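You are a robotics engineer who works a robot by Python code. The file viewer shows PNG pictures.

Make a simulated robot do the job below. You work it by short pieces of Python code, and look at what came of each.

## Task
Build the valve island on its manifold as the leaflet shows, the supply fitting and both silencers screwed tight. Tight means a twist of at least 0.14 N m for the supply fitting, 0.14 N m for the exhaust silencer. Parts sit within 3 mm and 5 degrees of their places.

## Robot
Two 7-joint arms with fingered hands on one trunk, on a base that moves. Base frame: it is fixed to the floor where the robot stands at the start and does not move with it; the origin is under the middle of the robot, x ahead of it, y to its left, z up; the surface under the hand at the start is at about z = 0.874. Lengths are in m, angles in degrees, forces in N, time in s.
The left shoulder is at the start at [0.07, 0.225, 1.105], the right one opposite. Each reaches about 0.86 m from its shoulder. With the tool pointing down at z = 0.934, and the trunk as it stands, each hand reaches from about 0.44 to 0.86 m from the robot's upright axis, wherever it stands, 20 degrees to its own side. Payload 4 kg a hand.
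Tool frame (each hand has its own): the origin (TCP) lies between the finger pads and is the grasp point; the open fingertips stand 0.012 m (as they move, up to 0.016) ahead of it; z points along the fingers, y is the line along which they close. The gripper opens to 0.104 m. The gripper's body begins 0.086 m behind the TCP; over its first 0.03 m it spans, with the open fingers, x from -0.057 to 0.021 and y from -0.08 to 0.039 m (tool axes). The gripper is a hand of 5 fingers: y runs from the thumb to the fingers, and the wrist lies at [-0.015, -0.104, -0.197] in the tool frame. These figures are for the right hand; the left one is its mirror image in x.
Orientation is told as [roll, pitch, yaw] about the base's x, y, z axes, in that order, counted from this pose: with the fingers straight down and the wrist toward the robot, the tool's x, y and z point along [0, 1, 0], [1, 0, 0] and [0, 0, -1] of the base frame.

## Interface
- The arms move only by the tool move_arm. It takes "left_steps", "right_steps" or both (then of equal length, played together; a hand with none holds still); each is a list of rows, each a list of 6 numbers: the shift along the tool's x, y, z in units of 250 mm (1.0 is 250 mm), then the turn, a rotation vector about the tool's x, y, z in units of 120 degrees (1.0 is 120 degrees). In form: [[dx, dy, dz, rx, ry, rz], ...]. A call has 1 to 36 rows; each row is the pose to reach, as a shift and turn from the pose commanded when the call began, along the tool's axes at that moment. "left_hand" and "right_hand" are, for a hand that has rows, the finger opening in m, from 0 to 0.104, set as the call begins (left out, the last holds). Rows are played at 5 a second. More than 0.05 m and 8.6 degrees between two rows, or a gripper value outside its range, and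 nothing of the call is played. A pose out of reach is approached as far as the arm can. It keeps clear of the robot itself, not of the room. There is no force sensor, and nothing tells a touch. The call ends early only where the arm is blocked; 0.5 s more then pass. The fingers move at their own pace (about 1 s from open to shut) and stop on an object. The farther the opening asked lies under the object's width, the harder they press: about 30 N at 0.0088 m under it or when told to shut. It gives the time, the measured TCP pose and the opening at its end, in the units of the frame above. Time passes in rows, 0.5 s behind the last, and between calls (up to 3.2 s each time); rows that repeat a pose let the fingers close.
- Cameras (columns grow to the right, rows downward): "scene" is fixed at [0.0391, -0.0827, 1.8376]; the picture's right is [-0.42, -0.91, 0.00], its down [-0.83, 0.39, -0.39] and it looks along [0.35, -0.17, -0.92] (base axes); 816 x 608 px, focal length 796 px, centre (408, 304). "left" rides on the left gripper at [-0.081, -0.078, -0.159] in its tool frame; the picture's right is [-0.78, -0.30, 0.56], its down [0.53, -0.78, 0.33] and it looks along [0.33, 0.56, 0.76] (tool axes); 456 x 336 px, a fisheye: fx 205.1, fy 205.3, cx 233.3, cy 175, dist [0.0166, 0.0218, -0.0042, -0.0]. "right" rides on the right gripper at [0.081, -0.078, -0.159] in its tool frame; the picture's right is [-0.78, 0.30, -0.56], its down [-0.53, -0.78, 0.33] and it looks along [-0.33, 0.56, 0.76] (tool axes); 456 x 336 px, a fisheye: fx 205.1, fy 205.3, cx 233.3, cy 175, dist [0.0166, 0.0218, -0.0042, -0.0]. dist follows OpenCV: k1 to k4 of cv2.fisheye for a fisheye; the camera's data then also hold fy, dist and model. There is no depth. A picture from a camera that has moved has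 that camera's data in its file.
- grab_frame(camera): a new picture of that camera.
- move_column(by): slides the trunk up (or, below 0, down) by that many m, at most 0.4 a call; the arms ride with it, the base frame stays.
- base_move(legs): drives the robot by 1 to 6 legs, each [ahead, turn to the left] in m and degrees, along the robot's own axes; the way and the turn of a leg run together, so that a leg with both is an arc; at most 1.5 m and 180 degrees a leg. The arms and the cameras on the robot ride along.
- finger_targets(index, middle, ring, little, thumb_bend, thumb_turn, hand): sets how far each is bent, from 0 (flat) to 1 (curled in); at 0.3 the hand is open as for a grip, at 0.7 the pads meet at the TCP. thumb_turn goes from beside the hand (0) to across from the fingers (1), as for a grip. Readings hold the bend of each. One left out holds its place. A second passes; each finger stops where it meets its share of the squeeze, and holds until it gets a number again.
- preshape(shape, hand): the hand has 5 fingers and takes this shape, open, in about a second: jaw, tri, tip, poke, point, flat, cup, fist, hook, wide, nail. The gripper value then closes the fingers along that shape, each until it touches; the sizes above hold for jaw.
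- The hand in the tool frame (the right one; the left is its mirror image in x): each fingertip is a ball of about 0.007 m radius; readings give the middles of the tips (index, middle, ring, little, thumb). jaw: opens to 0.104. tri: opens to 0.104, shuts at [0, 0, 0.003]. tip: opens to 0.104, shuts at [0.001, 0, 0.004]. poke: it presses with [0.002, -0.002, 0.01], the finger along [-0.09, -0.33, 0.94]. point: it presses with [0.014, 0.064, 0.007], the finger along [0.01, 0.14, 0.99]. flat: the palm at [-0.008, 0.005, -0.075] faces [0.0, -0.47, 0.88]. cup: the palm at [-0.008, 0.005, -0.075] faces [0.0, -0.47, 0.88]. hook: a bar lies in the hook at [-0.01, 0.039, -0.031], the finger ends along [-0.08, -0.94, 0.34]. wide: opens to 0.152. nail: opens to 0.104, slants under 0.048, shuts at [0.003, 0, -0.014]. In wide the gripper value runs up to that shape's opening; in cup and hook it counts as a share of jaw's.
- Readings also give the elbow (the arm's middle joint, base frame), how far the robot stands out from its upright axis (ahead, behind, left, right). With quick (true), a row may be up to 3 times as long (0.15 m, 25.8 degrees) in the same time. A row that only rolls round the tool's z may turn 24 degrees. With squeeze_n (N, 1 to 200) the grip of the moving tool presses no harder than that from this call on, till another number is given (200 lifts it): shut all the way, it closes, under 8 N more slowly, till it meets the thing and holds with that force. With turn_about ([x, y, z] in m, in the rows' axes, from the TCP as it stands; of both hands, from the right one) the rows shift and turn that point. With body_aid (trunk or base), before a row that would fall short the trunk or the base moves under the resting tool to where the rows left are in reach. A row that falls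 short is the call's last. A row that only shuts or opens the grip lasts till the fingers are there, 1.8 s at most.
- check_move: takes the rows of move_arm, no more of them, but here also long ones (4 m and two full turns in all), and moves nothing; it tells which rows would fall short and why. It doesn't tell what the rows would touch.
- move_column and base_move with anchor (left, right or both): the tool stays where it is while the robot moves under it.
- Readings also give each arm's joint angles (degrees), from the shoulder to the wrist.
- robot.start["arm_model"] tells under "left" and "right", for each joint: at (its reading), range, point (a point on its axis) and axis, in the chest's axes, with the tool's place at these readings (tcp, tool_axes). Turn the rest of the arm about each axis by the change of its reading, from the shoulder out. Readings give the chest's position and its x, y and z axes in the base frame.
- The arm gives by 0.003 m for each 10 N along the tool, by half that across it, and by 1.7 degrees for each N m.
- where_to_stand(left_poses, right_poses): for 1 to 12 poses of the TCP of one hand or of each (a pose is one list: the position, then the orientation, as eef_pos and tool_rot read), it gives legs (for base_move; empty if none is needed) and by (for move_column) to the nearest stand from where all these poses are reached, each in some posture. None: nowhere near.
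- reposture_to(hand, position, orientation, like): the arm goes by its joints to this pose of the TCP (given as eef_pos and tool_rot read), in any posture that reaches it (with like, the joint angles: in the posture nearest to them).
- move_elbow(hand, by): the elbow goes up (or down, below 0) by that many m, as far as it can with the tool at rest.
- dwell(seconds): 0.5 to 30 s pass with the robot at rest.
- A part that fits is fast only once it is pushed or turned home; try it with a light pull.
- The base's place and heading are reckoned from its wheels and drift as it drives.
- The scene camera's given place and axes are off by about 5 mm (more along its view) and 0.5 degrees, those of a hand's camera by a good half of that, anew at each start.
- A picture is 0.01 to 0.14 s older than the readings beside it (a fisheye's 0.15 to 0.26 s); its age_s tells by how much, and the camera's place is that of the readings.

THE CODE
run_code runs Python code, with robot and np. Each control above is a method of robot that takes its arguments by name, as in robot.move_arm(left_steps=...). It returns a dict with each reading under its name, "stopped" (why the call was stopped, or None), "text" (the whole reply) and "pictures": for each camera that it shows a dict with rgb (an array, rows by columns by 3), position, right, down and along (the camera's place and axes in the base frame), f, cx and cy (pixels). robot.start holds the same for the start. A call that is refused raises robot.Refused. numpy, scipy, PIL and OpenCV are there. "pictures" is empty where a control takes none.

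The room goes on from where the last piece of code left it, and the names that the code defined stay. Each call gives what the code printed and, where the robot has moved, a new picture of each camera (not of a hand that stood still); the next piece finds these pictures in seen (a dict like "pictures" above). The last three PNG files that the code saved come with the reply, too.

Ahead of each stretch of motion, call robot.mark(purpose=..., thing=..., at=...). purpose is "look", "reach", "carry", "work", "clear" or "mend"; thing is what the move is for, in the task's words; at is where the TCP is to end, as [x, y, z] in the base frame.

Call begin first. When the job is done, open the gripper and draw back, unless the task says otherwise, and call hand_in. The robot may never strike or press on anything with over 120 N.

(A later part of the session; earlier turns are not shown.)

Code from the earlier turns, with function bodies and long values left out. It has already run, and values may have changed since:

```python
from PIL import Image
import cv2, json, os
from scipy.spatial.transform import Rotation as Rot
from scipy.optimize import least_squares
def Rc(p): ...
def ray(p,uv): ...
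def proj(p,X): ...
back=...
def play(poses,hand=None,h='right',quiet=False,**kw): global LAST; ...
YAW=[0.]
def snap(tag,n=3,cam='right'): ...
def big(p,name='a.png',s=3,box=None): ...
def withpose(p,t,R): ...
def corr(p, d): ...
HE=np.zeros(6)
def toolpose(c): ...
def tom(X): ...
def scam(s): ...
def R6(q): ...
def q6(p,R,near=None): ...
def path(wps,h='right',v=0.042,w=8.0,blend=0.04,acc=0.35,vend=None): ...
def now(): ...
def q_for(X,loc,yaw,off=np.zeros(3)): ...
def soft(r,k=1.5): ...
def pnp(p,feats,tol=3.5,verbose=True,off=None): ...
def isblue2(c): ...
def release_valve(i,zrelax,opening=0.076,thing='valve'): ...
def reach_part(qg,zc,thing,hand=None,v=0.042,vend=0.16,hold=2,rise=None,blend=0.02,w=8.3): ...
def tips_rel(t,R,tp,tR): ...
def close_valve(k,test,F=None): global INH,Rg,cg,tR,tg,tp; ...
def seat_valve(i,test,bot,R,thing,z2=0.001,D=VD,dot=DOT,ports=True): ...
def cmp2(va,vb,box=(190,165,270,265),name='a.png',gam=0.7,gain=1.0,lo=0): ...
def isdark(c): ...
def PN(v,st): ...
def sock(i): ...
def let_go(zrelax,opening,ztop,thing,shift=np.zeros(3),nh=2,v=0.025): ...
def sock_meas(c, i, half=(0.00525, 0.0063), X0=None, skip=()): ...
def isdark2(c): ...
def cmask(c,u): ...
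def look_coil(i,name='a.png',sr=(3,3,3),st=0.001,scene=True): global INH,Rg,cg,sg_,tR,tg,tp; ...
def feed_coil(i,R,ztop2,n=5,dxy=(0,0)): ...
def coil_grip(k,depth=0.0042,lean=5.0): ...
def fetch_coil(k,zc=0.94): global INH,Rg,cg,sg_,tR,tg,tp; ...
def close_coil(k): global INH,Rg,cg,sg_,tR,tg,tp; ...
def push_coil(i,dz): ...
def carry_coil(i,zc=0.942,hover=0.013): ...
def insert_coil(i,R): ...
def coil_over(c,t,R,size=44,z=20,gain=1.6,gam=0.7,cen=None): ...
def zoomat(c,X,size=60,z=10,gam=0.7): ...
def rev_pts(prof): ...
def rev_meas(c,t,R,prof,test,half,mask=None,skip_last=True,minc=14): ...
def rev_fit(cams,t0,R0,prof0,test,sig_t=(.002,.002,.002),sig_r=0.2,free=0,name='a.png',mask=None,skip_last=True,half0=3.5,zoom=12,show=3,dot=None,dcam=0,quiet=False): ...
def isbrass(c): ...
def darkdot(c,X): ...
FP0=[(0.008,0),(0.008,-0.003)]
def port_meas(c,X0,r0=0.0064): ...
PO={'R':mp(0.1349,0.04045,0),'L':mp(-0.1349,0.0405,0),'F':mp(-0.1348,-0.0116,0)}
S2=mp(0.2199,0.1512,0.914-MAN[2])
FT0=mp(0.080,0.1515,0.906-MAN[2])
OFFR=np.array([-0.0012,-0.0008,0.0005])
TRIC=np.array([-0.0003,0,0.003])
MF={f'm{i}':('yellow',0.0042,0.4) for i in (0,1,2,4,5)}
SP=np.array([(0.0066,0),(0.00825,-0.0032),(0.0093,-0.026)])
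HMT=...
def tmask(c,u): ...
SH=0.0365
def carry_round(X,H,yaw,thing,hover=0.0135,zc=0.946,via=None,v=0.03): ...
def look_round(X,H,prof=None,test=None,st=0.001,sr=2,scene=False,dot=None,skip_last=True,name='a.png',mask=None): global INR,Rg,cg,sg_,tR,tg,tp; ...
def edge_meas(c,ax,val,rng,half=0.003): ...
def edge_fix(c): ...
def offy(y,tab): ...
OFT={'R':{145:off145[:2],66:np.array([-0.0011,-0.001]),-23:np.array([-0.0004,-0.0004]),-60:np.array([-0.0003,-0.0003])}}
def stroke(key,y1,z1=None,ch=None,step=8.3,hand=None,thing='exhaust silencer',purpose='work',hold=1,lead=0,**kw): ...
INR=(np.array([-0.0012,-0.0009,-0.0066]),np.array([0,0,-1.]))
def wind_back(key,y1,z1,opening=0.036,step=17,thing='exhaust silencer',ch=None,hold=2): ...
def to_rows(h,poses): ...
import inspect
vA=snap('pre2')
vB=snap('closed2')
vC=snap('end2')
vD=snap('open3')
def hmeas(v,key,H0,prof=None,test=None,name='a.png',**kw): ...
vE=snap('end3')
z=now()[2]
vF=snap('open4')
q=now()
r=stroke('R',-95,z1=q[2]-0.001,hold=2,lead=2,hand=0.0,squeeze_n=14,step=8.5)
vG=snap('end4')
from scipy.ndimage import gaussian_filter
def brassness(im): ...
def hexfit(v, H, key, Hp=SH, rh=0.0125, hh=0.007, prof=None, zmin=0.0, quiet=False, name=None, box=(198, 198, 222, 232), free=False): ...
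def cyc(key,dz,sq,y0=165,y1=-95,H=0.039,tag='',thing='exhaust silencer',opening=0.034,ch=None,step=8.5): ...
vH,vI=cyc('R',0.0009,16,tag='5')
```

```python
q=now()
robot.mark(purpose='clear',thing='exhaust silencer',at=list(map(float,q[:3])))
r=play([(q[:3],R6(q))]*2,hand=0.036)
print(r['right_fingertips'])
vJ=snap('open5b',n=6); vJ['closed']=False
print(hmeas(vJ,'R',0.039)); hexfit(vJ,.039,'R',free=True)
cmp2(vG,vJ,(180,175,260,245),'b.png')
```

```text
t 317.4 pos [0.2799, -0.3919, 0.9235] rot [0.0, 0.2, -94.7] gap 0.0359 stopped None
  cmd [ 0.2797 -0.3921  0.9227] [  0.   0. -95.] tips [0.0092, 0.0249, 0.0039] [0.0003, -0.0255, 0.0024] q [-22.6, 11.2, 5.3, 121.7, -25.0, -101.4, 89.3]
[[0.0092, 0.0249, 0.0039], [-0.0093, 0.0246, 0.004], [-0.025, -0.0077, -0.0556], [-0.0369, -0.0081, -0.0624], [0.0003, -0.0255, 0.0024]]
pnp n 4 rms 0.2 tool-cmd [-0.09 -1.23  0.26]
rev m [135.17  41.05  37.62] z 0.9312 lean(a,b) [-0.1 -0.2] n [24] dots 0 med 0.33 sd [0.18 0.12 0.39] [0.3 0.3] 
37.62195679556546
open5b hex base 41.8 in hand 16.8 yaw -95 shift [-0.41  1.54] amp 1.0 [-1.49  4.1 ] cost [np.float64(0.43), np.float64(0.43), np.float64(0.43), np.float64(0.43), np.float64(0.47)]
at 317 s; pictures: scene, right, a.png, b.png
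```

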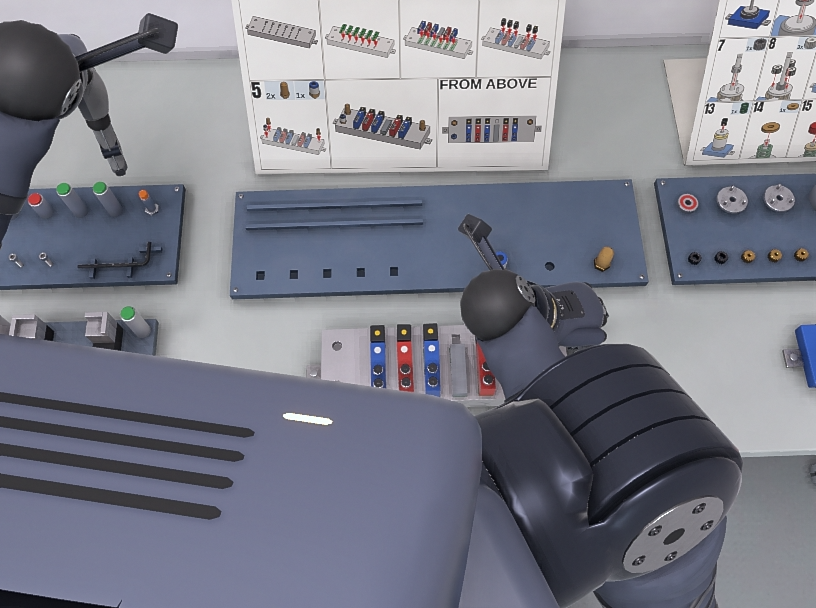

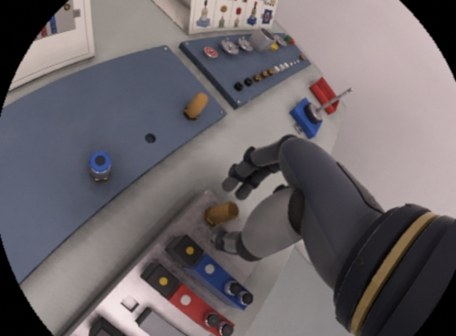

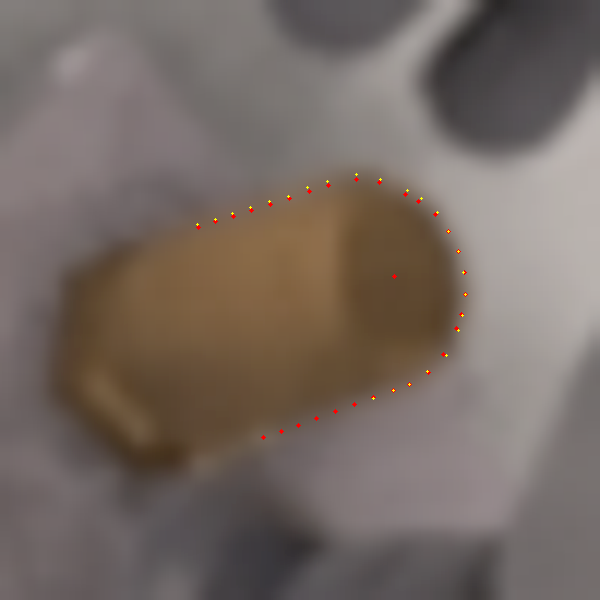

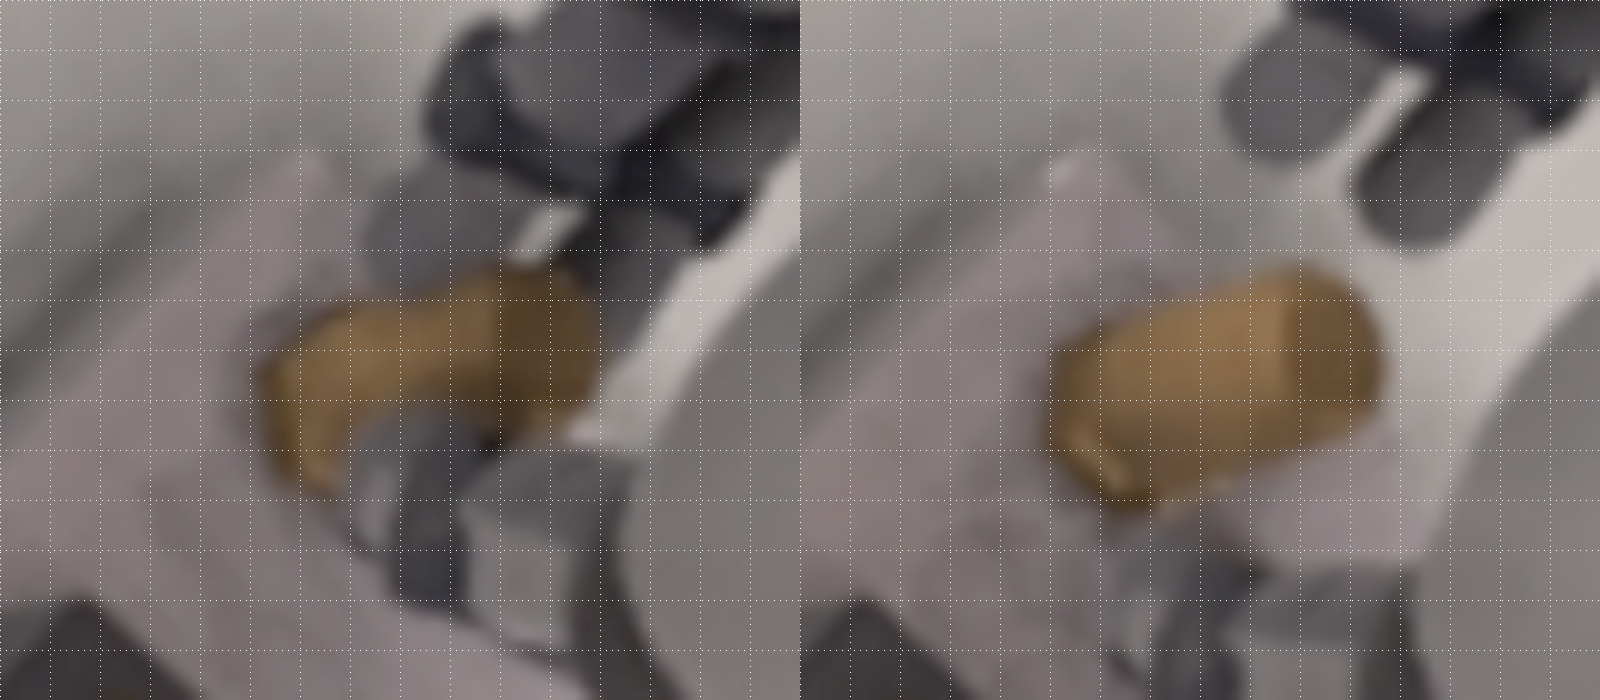

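```python
def inhand(v,H,key,prof=None,test=None,name=None,**kw):
    c=corr(v,HE); pc,Rcmd=v['cmd']; top=PO[key]+[0,0,H-0.0003]
    t,R,_=rev_fit([c],top,np.eye(3),SP if prof is None else prof,test or isbrass,sig_t=(.003,.003,.0001),sig_r=0.1,mask=None,name=name,quiet=True,**kw)
    loc=Rcmd.T@(t-pc); off=top-t
    print(v['tag'],'yaw',round(q6(pc,Rcmd)[3]),'loc',(loc*1000).round(2),'tool-cmd',(off[:2]*1000).round(2),'read-cmd',((np.array(v['read']['right_eef_pos'])-pc)*1000).round(1))
    return loc,off
for v,H in ((vA,.042),(vD,.0411),(vF,.0401),(vH,.0391),(vJ,.0381)): inhand(v,H,'R')
for v,H in ((vB,.042),(vC,.0411),(vE,.0401),(vG,.0391)): inhand(v,H,'R'); T=np.array(v['read']['right_fingertips'])[[0,1,4],:2]*1000; A=2*(T[1:]-T[0]); b=(T[1:]**2).sum(1)-(T[0]**2).sum(); cc=np.linalg.solve(A,b); print('   chuck',cc.round(2),np.linalg.norm(T[0]-cc).round(2))
print(OFFR)
```

```text
pre2 yaw -215 loc [-1.72  0.38 -8.47] tool-cmd [-0.45 -2.28] read-cmd [ 1.2 -0.1  0.8]
open3 yaw -195 loc [-1.42 -0.37 -8.77] tool-cmd [-0.71 -1.49] read-cmd [0.1 1.3 0.8]
open4 yaw -195 loc [-1.52 -1.24 -8.77] tool-cmd [-1.57 -1.37] read-cmd [-0.4 -0.1 -0.2]
open5 yaw -195 loc [-1.53 -1.7  -8.77] tool-cmd [-2.02 -1.25] read-cmd [0.8 0.3 1.2]
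open5b yaw -95 loc [-1.62 -1.52 -8.67] tool-cmd [ 1.06 -0.86] read-cmd [0.2 0.2 0.8]
closed2 yaw -215 loc [-1.74  0.32 -8.47] tool-cmd [-0.5  -2.27] read-cmd [-0.2  1.  -0.3]
   chuck [-1.59 -1.5 ] 14.64
end2 yaw -95 loc [-1.97 -1.81 -8.77] tool-cmd [ 1.09 -0.78] read-cmd [0.7 0.9 0.7]
   chuck [-1.78 -1.86] 12.55
end3 yaw -95 loc [-2.13 -0.13 -8.77] tool-cmd [1.69 0.48] read-cmd [ 0.7  1.1 -0.2]
   chuck [-0.65 -1.05] 13.29
end4 yaw -95 loc [-2.23 -0.26 -8.77] tool-cmd [1.78 0.34] read-cmd [-0.   0.8  0.4]
   chuck [ 0.04 -0.91] 12.93
[-0.0012 -0.0008  0.0005]
at 317 s; pictures: none, as the robot has not moved
```

```python
OFT['R']={165:np.array([-0.002,-0.0003]),145:np.array([-0.0011,-0.001]),66:np.array([-0.0011,-0.001]),-23:np.array([-0.0004,-0.0004]),-55:np.array([0.0001,-0.0003]),-95:np.array([0.0001,-0.0011])}
CH=np.array([0.0004,-0.0009,0.003])
r=wind_back('R',165,0.9227,opening=0.034,step=17,hold=2)
vK=snap('open6',n=6); vK['closed']=False
inhand(vK,.0381,'R',name='a.png'); hexfit(vK,.0381,'R',free=True)
```

```text
t 322.6 pos [0.2806, -0.3912, 0.9229] rot [0.1, 0.1, 165.2] gap 0.034 stopped None
  cmd [ 0.2806 -0.3904  0.9227] [  0.   0. 165.] tips [0.0094, 0.0239, 0.0036] [-0.0001, -0.0255, 0.0027] q [9.6, 60.8, -36.6, 96.8, 79.2, -100.7, -142.4]
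open6 yaw 165 loc [-0.26  0.63 -8.67] tool-cmd [-0.69 -1.34] read-cmd [ 0.  -0.8  0.2]
open6 hex base 38.9 in hand 53.9 yaw 165 shift [-0.02  1.43] amp 1.0 [-2.02  0.78] cost [np.float64(0.8), np.float64(0.8), np.float64(0.8), np.float64(0.8), np.float64(0.8)]
at 323 s; pictures: scene, right, a.png
```

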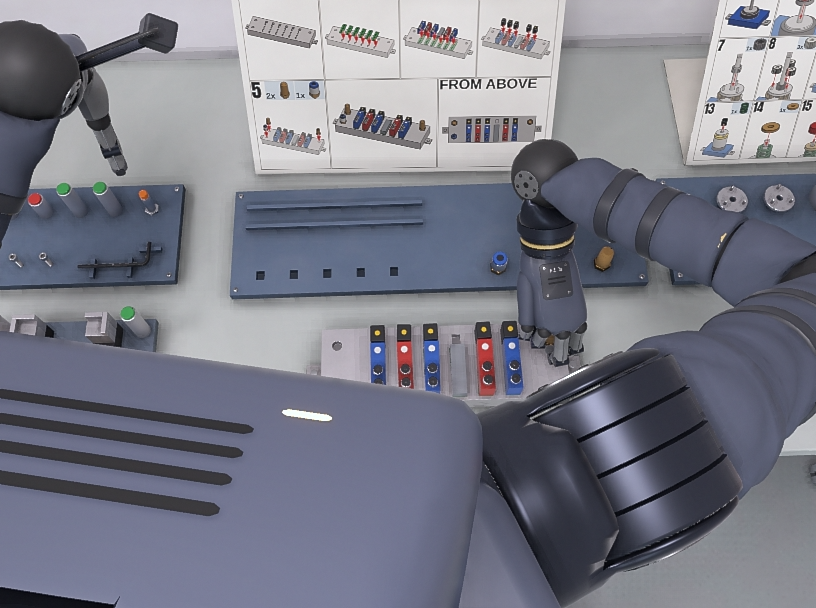

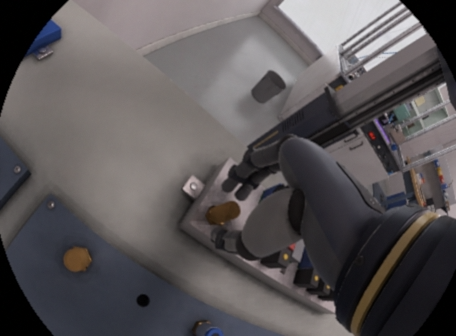

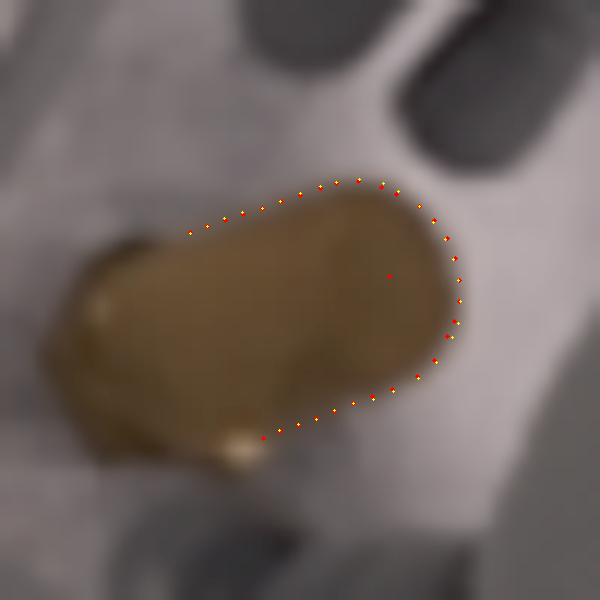

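```python
r=stroke('R',-95,z1=0.9220,hold=2,lead=2,hand=0.0,squeeze_n=14,step=8.5)
print(r['right_fingertips'], r['right_finger_gap'])
vL=snap('end6',n=6); cmp2(vK,vL,(180,175,260,245),'b.png')
print(hmeas(vL,'R',0.037)); hexfit(vL,.037,'R',free=True)
```

```text
t 330.8 pos [0.2746, -0.3972, 0.9228] rot [0.1, -0.2, -94.9] gap 0.0023 stopped None
  cmd [ 0.2787 -0.391   0.922 ] [  0.   0. -95.] tips [0.0078, 0.0058, 0.002] [-0.0058, 0.0021, -0.0009] q [-23.2, 11.1, 5.8, 122.0, -25.2, -100.9, 89.1]
[[0.0078, 0.0058, 0.002], [-0.0103, 0.0095, 0.0046], [-0.0253, -0.0046, -0.0663], [-0.0374, -0.005, -0.0711], [-0.0058, 0.0021, -0.0009]] 0.0023
pnp n 4 rms 0.18 tool-cmd [-3.88 -7.48  0.52]
rev m [135.02  40.72  39.64] z 0.9332 lean(a,b) [-0.  -0.1] n [14] dots 0 med 0.39 sd [0.19 0.14 0.51] [0.3 0.3] 
39.6428233460725
end6 hex base 41.7 in hand 16.7 yaw -95 shift [0.26 0.8 ] amp 1.0 [-1.34  2.25] cost [np.float64(1.07), np.float64(1.07), np.float64(1.07), np.float64(1.07), np.float64(1.14)]
at 331 s; pictures: scene, right, b.png, a.png
```

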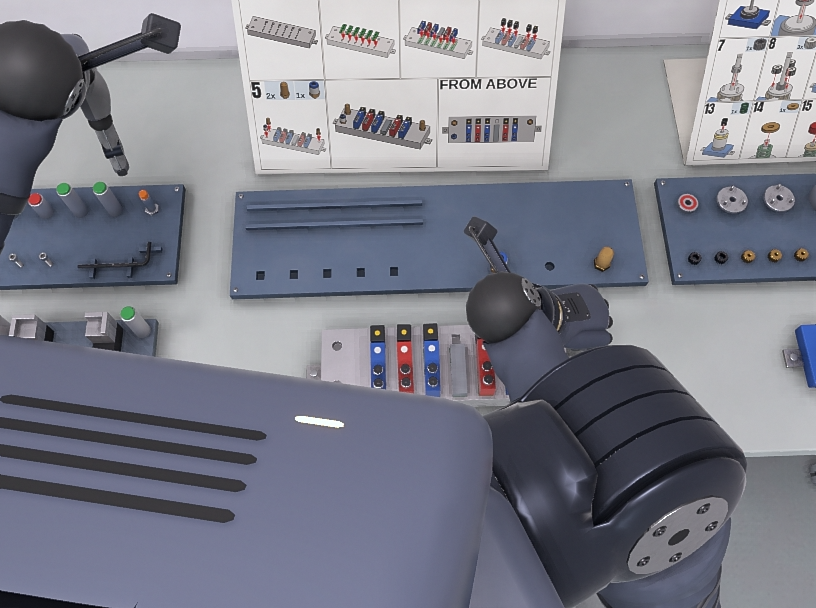

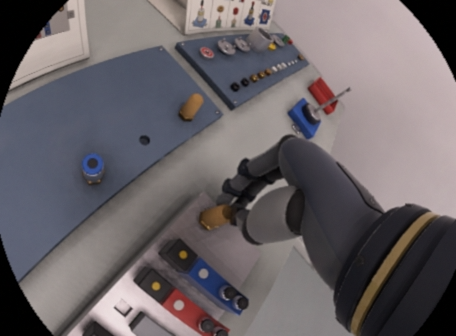

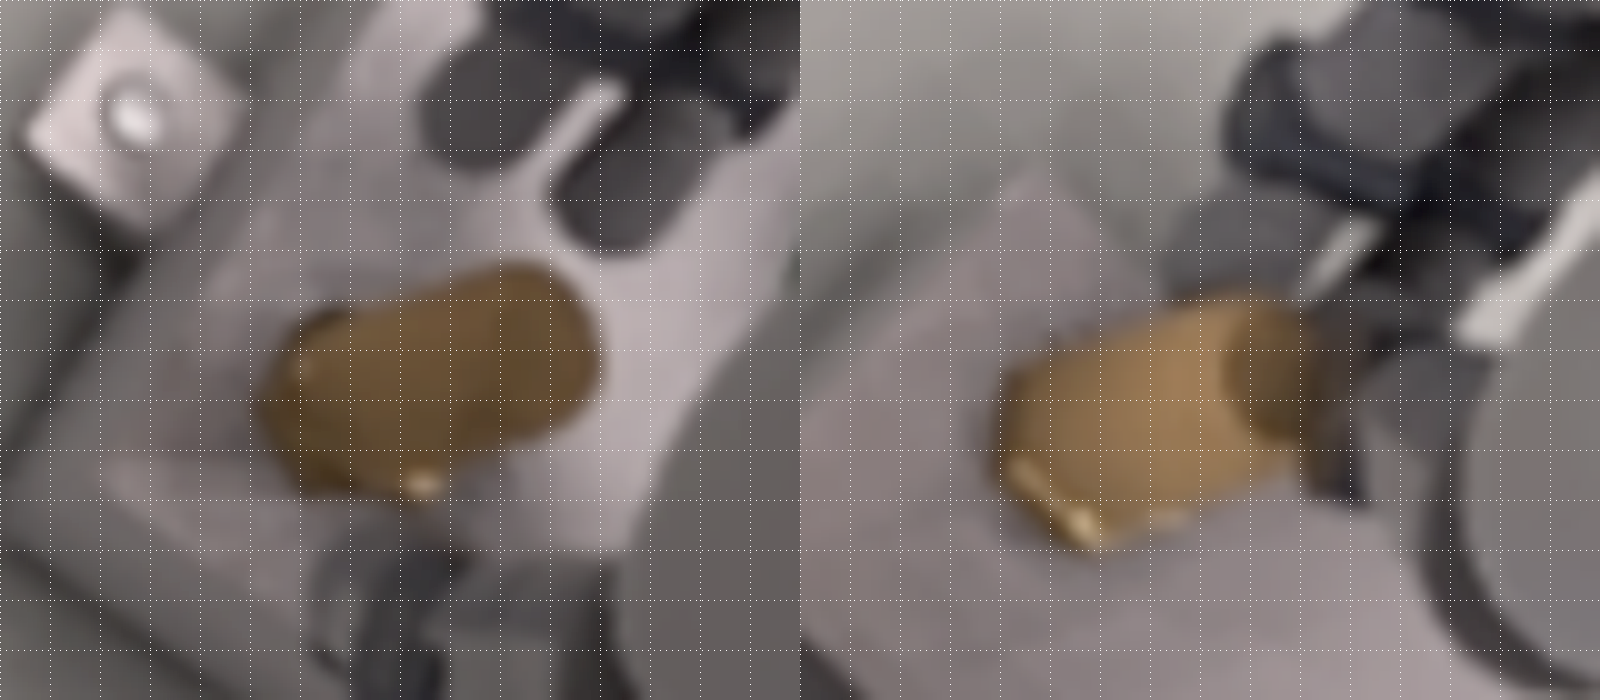

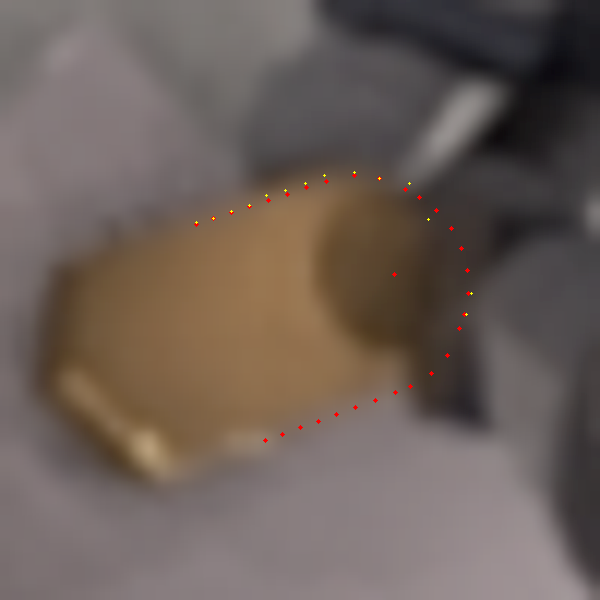

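```python
q=now()
robot.mark(purpose='clear',thing='exhaust silencer',at=list(map(float,q[:3])))
r=play([(q[:3],R6(q))]*2,hand=0.036)
print(r['right_fingertips'])
vM=snap('open6b',n=6); vM['closed']=False
print(hmeas(vM,'R',0.038)); hexfit(vM,.038,'R',free=True)
cmp2(vJ,vM,(180,175,260,245),'b.png')
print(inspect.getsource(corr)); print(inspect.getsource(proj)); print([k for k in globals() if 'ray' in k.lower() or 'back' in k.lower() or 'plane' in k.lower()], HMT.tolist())
```

```text
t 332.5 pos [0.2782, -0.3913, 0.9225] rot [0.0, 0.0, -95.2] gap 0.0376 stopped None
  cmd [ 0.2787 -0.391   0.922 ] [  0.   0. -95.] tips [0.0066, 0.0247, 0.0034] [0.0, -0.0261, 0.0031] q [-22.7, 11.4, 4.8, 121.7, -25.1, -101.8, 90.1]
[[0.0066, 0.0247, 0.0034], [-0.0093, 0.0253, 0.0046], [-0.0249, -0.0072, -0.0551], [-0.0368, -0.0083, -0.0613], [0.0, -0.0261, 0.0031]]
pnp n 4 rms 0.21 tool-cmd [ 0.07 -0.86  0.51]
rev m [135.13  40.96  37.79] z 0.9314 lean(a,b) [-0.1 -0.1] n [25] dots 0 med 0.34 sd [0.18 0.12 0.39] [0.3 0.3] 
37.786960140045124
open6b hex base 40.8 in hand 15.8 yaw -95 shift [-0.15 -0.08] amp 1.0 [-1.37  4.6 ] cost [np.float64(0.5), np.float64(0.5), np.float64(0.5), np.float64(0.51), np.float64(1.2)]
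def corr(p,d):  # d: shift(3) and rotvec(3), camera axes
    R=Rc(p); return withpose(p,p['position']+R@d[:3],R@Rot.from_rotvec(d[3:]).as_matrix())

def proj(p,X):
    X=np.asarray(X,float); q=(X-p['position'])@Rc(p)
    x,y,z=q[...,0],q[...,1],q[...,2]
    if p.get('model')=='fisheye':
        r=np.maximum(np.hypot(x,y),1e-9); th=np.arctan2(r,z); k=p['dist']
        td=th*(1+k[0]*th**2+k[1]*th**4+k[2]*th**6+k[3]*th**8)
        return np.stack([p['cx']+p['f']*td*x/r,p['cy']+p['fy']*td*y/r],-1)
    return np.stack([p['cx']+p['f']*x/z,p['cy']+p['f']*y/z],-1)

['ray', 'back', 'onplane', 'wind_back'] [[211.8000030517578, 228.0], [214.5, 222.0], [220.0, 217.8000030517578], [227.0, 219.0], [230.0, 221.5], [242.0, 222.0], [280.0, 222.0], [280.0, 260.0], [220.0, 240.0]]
at 332 s; pictures: scene, right, a.png, b.png
```

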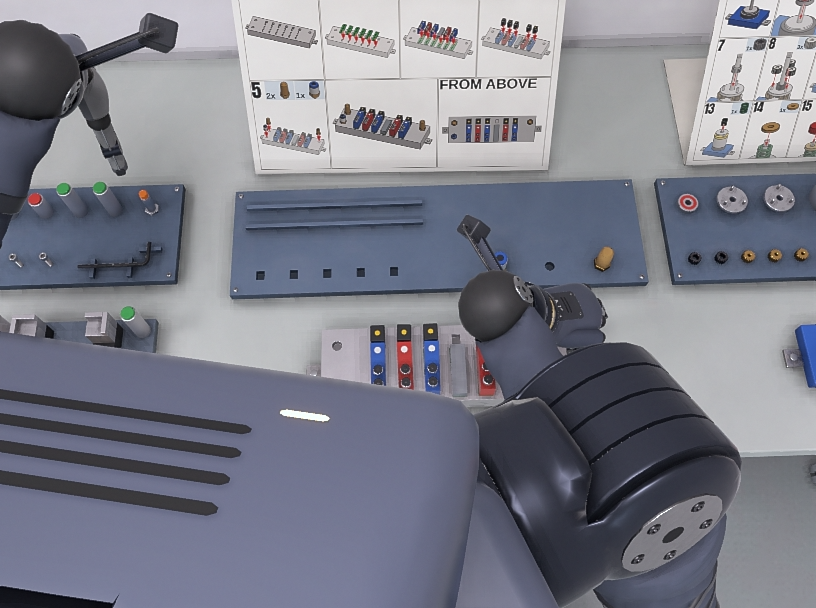

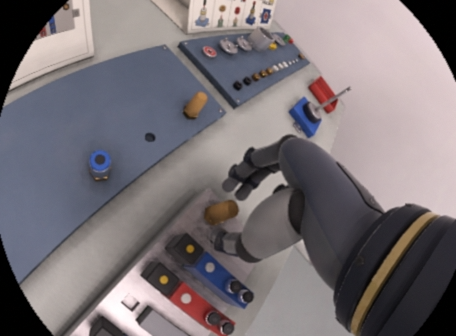

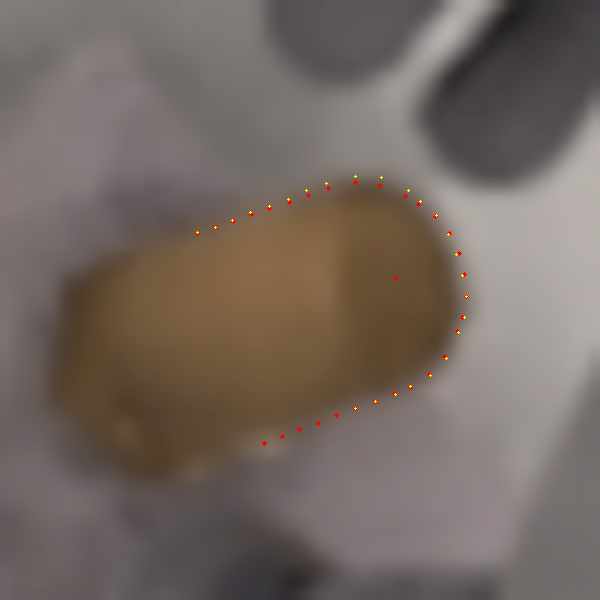

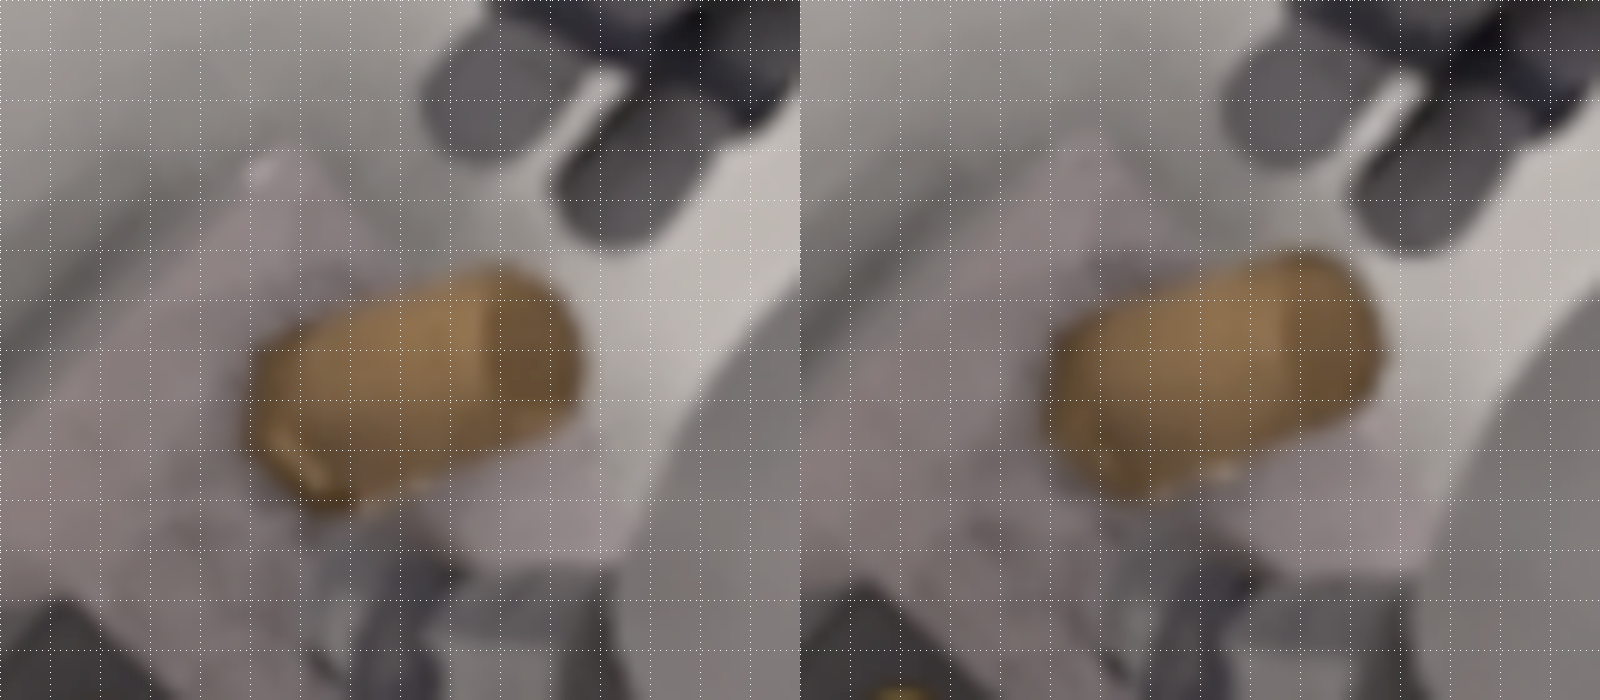

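```python
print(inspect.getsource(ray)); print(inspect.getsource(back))
HANDM=np.array([[205,235],[208,195],[218,175],[240,145],[283,128],[305,132],[345,160],[385,200],[456,190],[456,336],[320,336],[290,262],[245,268],[212,256]],np.int32)
def depthz(c,u):
    # rough height of what is seen at pixel u
    X=back(c,u,0.9215); m=tom(X)*1000
    if abs(m[0])<95 and -30<m[1]<58: return 0.9215
    X=back(c,u,0.8936); m=tom(X)*1000
    if abs(m[0])<157 and -38<m[1]<65: return 0.8936
    return 0.880
def dpose(v0,v1,name=None,quiet=False,hm=None):
    c0=corr(v0,HE); tp0,tR0=toolpose(c0)
    g=[cv2.GaussianBlur(cv2.cvtColor(v['rgb'],cv2.COLOR_RGB2GRAY),(0,0),0.6) for v in (v0,v1)]
    M=np.zeros_like(g[0]); cv2.circle(M,(233,175),215,255,-1); M[:8]=0; M[-8:]=0; cv2.fillPoly(M,[HANDM if hm is None else hm],0); M=cv2.erode(M,np.ones((11,11),np.uint8))
    gg=(g[1].astype(float)*g[0][M>0].mean()/g[1][M>0].mean()).clip(0,255).round().astype(np.uint8)
    P=cv2.goodFeaturesToTrack(g[0],250,0.01,5,mask=M,blockSize=5)
    P1,st,er=cv2.calcOpticalFlowPyrLK(g[0],gg,P,None,winSize=(11,11),maxLevel=2,criteria=(3,50,0.001))
    P=P[st[:,0]>0,0]+0.5; P1=P1[st[:,0]>0,0]+0.5; X=[]
    for u in P:
        d=ray(c0,u); 
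        if d[2]<-0.15:
            x=back(c0,u,depthz(c0,u)); m=tom(x)*1000
            if m[1]>300: x=c0['position']+(x-c0['position'])*((300-tom(c0['position'])[1]*1000)/(m[1]-tom(c0['position'])[1]*1000))
            if m[1]<-90: x=c0['position']+d*min(2.0,1.1/-d[2])
        else: x=c0['position']+d*2.0
        X.append(x)
    X=np.array(X)
    def cam(d):
        Rd=Rot.from_rotvec(d[3:]).as_matrix(); return withpose(c0,tp0+d[:3]+Rd@(c0['position']-tp0),Rd@Rc(c0))
    r=least_squares(lambda d:soft(((proj(cam(d),X)-P1)/0.06).ravel(),1.5),np.zeros(6),x_scale=1e-3) 
    r0=least_squares(lambda d:(proj(cam(d),X)-P1).ravel(),np.zeros(6),x_scale=1e-3,loss='soft_l1',f_scale=0.2)
    r=least_squares(lambda d:((proj(cam(d),X)-P1)).ravel(),r0.x,x_scale=1e-3,loss='cauchy',f_scale=0.08)
    e=np.linalg.norm(proj(cam(r.x),X)-P1,axis=1); dc=v1['cmd'][0]-v0['cmd'][0]; dr=Rot.from_matrix(v1['cmd'][1]@v0['cmd'][1].T).as_rotvec()
    dt=(r.x[:3]-dc)*1000; da=np.degrees(r.x[3:]-dr)
    if not quiet: print(v0['tag'],'->',v1['tag'],'n',len(X),'med',np.median(e).round(3),'dt',dt.round(2),'drot',da.round(3))
    return dt,da
for v in (vC,vE,vG,vI,vJ,vL): dpose(vM,v)
for v in (vD,vF,vH): dpose(vK,v)
dpose(vA,vB)
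```

```text
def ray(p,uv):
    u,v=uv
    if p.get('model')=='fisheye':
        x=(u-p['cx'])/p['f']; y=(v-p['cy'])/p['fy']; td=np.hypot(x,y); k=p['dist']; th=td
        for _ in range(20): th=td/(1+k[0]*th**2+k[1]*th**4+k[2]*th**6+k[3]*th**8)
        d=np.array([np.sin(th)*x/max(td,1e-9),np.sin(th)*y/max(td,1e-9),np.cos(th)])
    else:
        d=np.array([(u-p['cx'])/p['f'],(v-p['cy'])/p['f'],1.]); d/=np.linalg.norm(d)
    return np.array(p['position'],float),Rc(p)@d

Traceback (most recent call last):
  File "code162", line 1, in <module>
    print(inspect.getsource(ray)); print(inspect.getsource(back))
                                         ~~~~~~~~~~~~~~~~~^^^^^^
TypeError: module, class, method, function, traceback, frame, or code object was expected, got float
at 332 s; pictures: none, as the robot has not moved
```

```python
def bk(c,u,z):
    o,d=ray(c,u); return o+d*(z-o[2])/d[2]
HANDM=np.array([[205,235],[208,195],[218,175],[240,145],[283,128],[305,132],[345,160],[385,200],[456,190],[456,336],[320,336],[290,262],[245,268],[212,256]],np.int32)
def depthz(c,u):
    X=bk(c,u,0.9215); m=tom(X)*1000
    if abs(m[0])<95 and -30<m[1]<58: return 0.9215
    X=bk(c,u,0.8936); m=tom(X)*1000
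    if abs(m[0])<157 and -38<m[1]<65: return 0.8936
    return 0.880
def dpose(v0,v1,name=None,quiet=False,hm=None):
    c0=corr(v0,HE); tp0,tR0=toolpose(c0)
    g=[cv2.GaussianBlur(cv2.cvtColor(v['rgb'],cv2.COLOR_RGB2GRAY),(0,0),0.6) for v in (v0,v1)]
    M=np.zeros_like(g[0]); cv2.circle(M,(233,175),215,255,-1); M[:8]=0; M[-8:]=0; cv2.fillPoly(M,[HANDM if hm is None else hm],0); M=cv2.erode(M,np.ones((11,11),np.uint8))
    gg=(g[1].astype(float)*g[0][M>0].mean()/g[1][M>0].mean()).clip(0,255).round().astype(np.uint8)
    P=cv2.goodFeaturesToTrack(g[0],250,0.01,5,mask=M,blockSize=5)
    P1,st,er=cv2.calcOpticalFlowPyrLK(g[0],gg,P,None,winSize=(11,11),maxLevel=2,criteria=(3,50,0.001))
    P=P[st[:,0]>0,0].astype(float)+0.5; P1=P1[st[:,0]>0,0].astype(float)+0.5; X=[]
    for u in P:
        o,d=ray(c0,u)
        if d[2]<-0.15:
            x=bk(c0,u,depthz(c0,u)); m=tom(x)*1000; mb=tom(o)[1]*1000
            if m[1]>300: x=o+(x-o)*((300-mb)/(m[1]-mb))
            if m[1]<-90: x=o+d*min(2.0,1.1/-d[2])
        else: x=o+d*2.0
        X.append(x)
    X=np.array(X)
    def cam(d):
        Rd=Rot.from_rotvec(d[3:]).as_matrix(); return withpose(c0,tp0+d[:3]+Rd@(c0['position']-tp0),Rd@Rc(c0))
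    f=lambda d:(proj(cam(d),X)-P1).ravel()
    r0=least_squares(f,np.zeros(6),x_scale=1e-3,loss='soft_l1',f_scale=0.2)
    r=least_squares(f,r0.x,x_scale=1e-3,loss='cauchy',f_scale=0.08)
    e=np.linalg.norm(proj(cam(r.x),X)-P1,axis=1); dc=v1['cmd'][0]-v0['cmd'][0]; dr=Rot.from_matrix(v1['cmd'][1]@v0['cmd'][1].T).as_rotvec()
    dt=(r.x[:3]-dc)*1000; da=np.degrees(r.x[3:]-dr)
    if not quiet: print(v0['tag'],'->',v1['tag'],'n',len(X),'med',np.median(e).round(3),'dt',dt.round(2),'drot',da.round(3))
    return dt,da
for v in (vC,vE,vG,vI,vJ,vL): dpose(vM,v)
for v in (vD,vF,vH): dpose(vK,v)
dpose(vA,vB)
```

```text
open6b -> end2 n 166 med 0.265 dt [ 1.03  0.15 -0.15] drot [-0.118 -0.1    0.238]
open6b -> end3 n 166 med 0.235 dt [ 1.66  0.26 -0.28] drot [-0.01  -0.248 -0.072]
open6b -> end4 n 166 med 0.209 dt [ 1.08  0.74 -0.57] drot [-0.111 -0.177 -0.171]
open6b -> end5 n 165 med 0.293 dt [ 3.74 -3.35  1.25] drot [-0.223 -0.545  0.022]
open6b -> open5b n 167 med 0.18 dt [-0.34 -0.45 -0.49] drot [ 0.173 -0.013  0.34 ]
open6b -> end6 n 165 med 0.283 dt [-3.91 -6.64  0.65] drot [-0.084 -0.079  0.216]
open6 -> open3 n 148 med 0.25 dt [ 0.28  0.54 -0.65] drot [0.304 0.085 0.712]
open6 -> open4 n 148 med 0.238 dt [ 0.05  0.24 -1.02] drot [ 0.298 -0.094  0.301]
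open6 -> open5 n 148 med 0.232 dt [0.51 0.46 0.1 ] drot [-0.096  0.013  0.799]
pre2 -> closed2 n 173 med 0.303 dt [-0.1   0.85  0.09] drot [-0.428  0.22   0.025]
at 332 s; pictures: none, as the robot has not moved
```

```python
c=corr(vM,HE); tp_,tR_=toolpose(c)
s=6; box=(180,130,320,290)
im=np.array(Image.fromarray(vM['rgb']).crop(box).resize(((box[2]-box[0])*s,(box[3]-box[1])*s),Image.BICUBIC)); im=(255*(im/255.)**0.7).astype(np.uint8)
def dotp(X,col,r=2): u=(proj(c,tp_+tR_@np.array(X))-box[:2])*s; cv2.circle(im,(int(u[0]),int(u[1])),r,col,-1); return u
for z in np.arange(-0.05,0.011,0.01):
    for y in np.arange(-0.06,-0.009,0.01):
        u=dotp([0,y,z],(255,0,0)); cv2.putText(im,'%d,%d'%(round(y*1000),round(z*1000)),(int(u[0])+3,int(u[1])),0,0.33,(255,255,0))
    for y in np.arange(0.01,0.061,0.01):
        u=dotp([0.008,y,z],(0,255,0)); cv2.putText(im,'%d,%d'%(round(y*1000),round(z*1000)),(int(u[0])+3,int(u[1])),0,0.33,(0,255,255))
Image.fromarray(im).save('a.png')
print(TRIC,FT0,tom(FT0),S2,tom(S2),FP0, INR)
```

```text
[-0.0003  0.      0.003 ] [ 0.403  -0.3851  0.906 ] [0.08   0.1515 0.0124] [ 0.3471 -0.5133  0.914 ] [0.2199 0.1512 0.0204] [(0.008, 0), (0.008, -0.003)] (array([-0.0014,  0.0004, -0.008 ]), array([ 0.0266,  0.0274, -0.9993]))
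at 332 s; pictures: a.png
```

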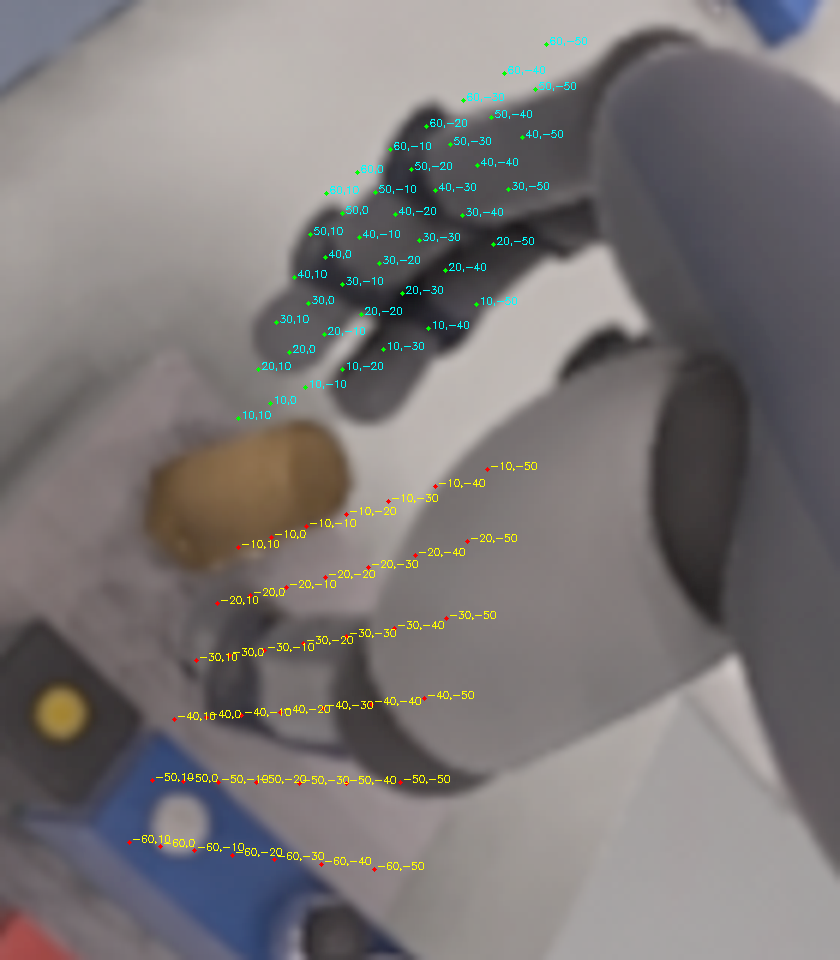

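```python
TRIC=np.array([-0.0003,-0.0003,0.003])
qg=q_for(FT0-[0,0,0.0105],TRIC,85,OFFR); q=now()
q0=q.copy(); q0[2]=0.956; q0[3]=-62
q1=qg.copy(); q1[2]=0.945; q1[3]=58
Q=path([q0,q1,qg],v=0.035,w=8.3,acc=0.3,vend=0.18,blend=0.012); Q=np.vstack([Q]+[Q[-1]]*2)
print(len(Q)); print(np.c_[np.array([tom(x[:3]) for x in Q])*1000,Q[:,3]].round(1))
print(robot.check_move(right_steps=to_rows('right',[(x[:3],R6(x)) for x in Q[:36]]))['text'])
```

```text
28
[[134.9  39.8  30.9 -92.6]
 [134.9  39.8  35.8 -87.8]
 [134.9  39.8  43.3 -80.6]
 [134.9  39.9  51.5 -72.6]
 [134.1  41.5  57.8 -64.6]
 [132.   45.6  61.  -56.6]
 [128.6  52.3  61.2 -48.6]
 [124.9  59.8  60.5 -40.6]
 [121.1  67.3  59.7 -32.6]
 [117.4  74.8  59.  -24.6]
 [113.6  82.2  58.3 -16.6]
 [109.9  89.7  57.5  -8.6]
 [106.1  97.2  56.8  -0.6]
 [102.3 104.6  56.1   7.4]
 [ 98.6 112.1  55.3  15.4]
 [ 94.8 119.6  54.6  23.4]
 [ 91.1 127.1  53.9  31.4]
 [ 87.3 134.5  53.1  39.4]
 [ 83.6 142.   52.4  47.4]
 [ 80.4 148.3  49.6  55.4]
 [ 78.7 151.8  41.8  63.4]
 [ 78.6 151.9  29.5  70.6]
 [ 78.6 151.9  19.5  76.4]
 [ 78.6 151.9  12.   80.7]
 [ 78.6 151.9   6.9  83.6]
 [ 78.6 151.9   4.4  85. ]
 [ 78.6 151.9   4.4  85. ]
 [ 78.6 151.9   4.4  85. ]]
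every row is in reach
right fingertips at the last pose, as now bent (base frame): [[0.398, -0.358, 0.894], [0.415, -0.36, 0.894], [0.428, -0.393, 0.953], [0.44, -0.395, 0.96], [0.402, -0.41, 0.895]]
at 332 s; pictures: scene
```

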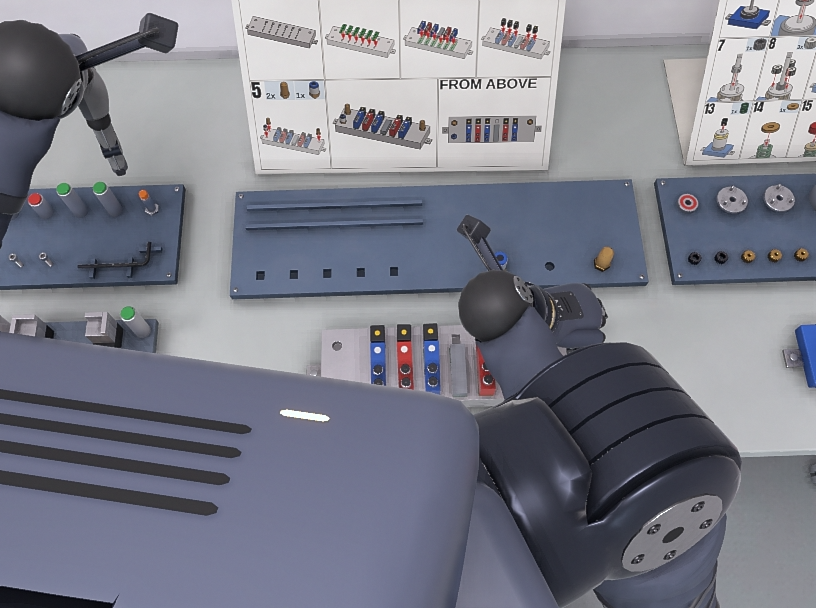

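```python
robot.mark(purpose='reach',thing='supply fitting',at=list(map(float,qg[:3])))
r=play([(x[:3],R6(x)) for x in Q],hand=0.034); YAW[0]=85
vN=snap('ft_open',n=6); cN=pnp(vN,MF,3,off=OFFR); sN=scam(snap('s',cam='scene'))
FP=np.array([(0.00925,0),(0.00835,-0.0047)])
tN,RN,pN=rev_fit([cN,sN],FT0,np.eye(3),FP,isblue2,sig_t=(.002,.002,.001),sig_r=0.1,mask=None,dot=(darkdot,0.0003),skip_last=False)
tp,tR=toolpose(cN); print('in hand',(tR.T@(tN-tp)*1000).round(2)); big(vN,'b.png',8,(170,160,290,270))
```

```text
t 338.3 pos [0.4029, -0.3833, 0.8981] rot [0.0, -0.2, 84.9] gap 0.0352 stopped None
  cmd [ 0.404  -0.3839  0.898 ] [ 0.  0. 85.] tips [0.0079, 0.0242, 0.0047] [0.0003, -0.024, 0.0024] q [13.7, 59.4, -35.6, 77.4, 103.8, -65.0, -95.9]
pnp n 10 rms 0.18 tool-cmd [-1.75 -1.56 -0.36]
rev m [ 80.09 152.21  10.64] z 0.9042 lean(a,b) [-0.  0.] n [22, 4] dots 2 med 0.32 sd [0.18 0.13 0.3 ] [0.1 0.1] 
in hand [-1.41  0.2  -6.57]
at 338 s; pictures: scene, right, a.png, b.png
```

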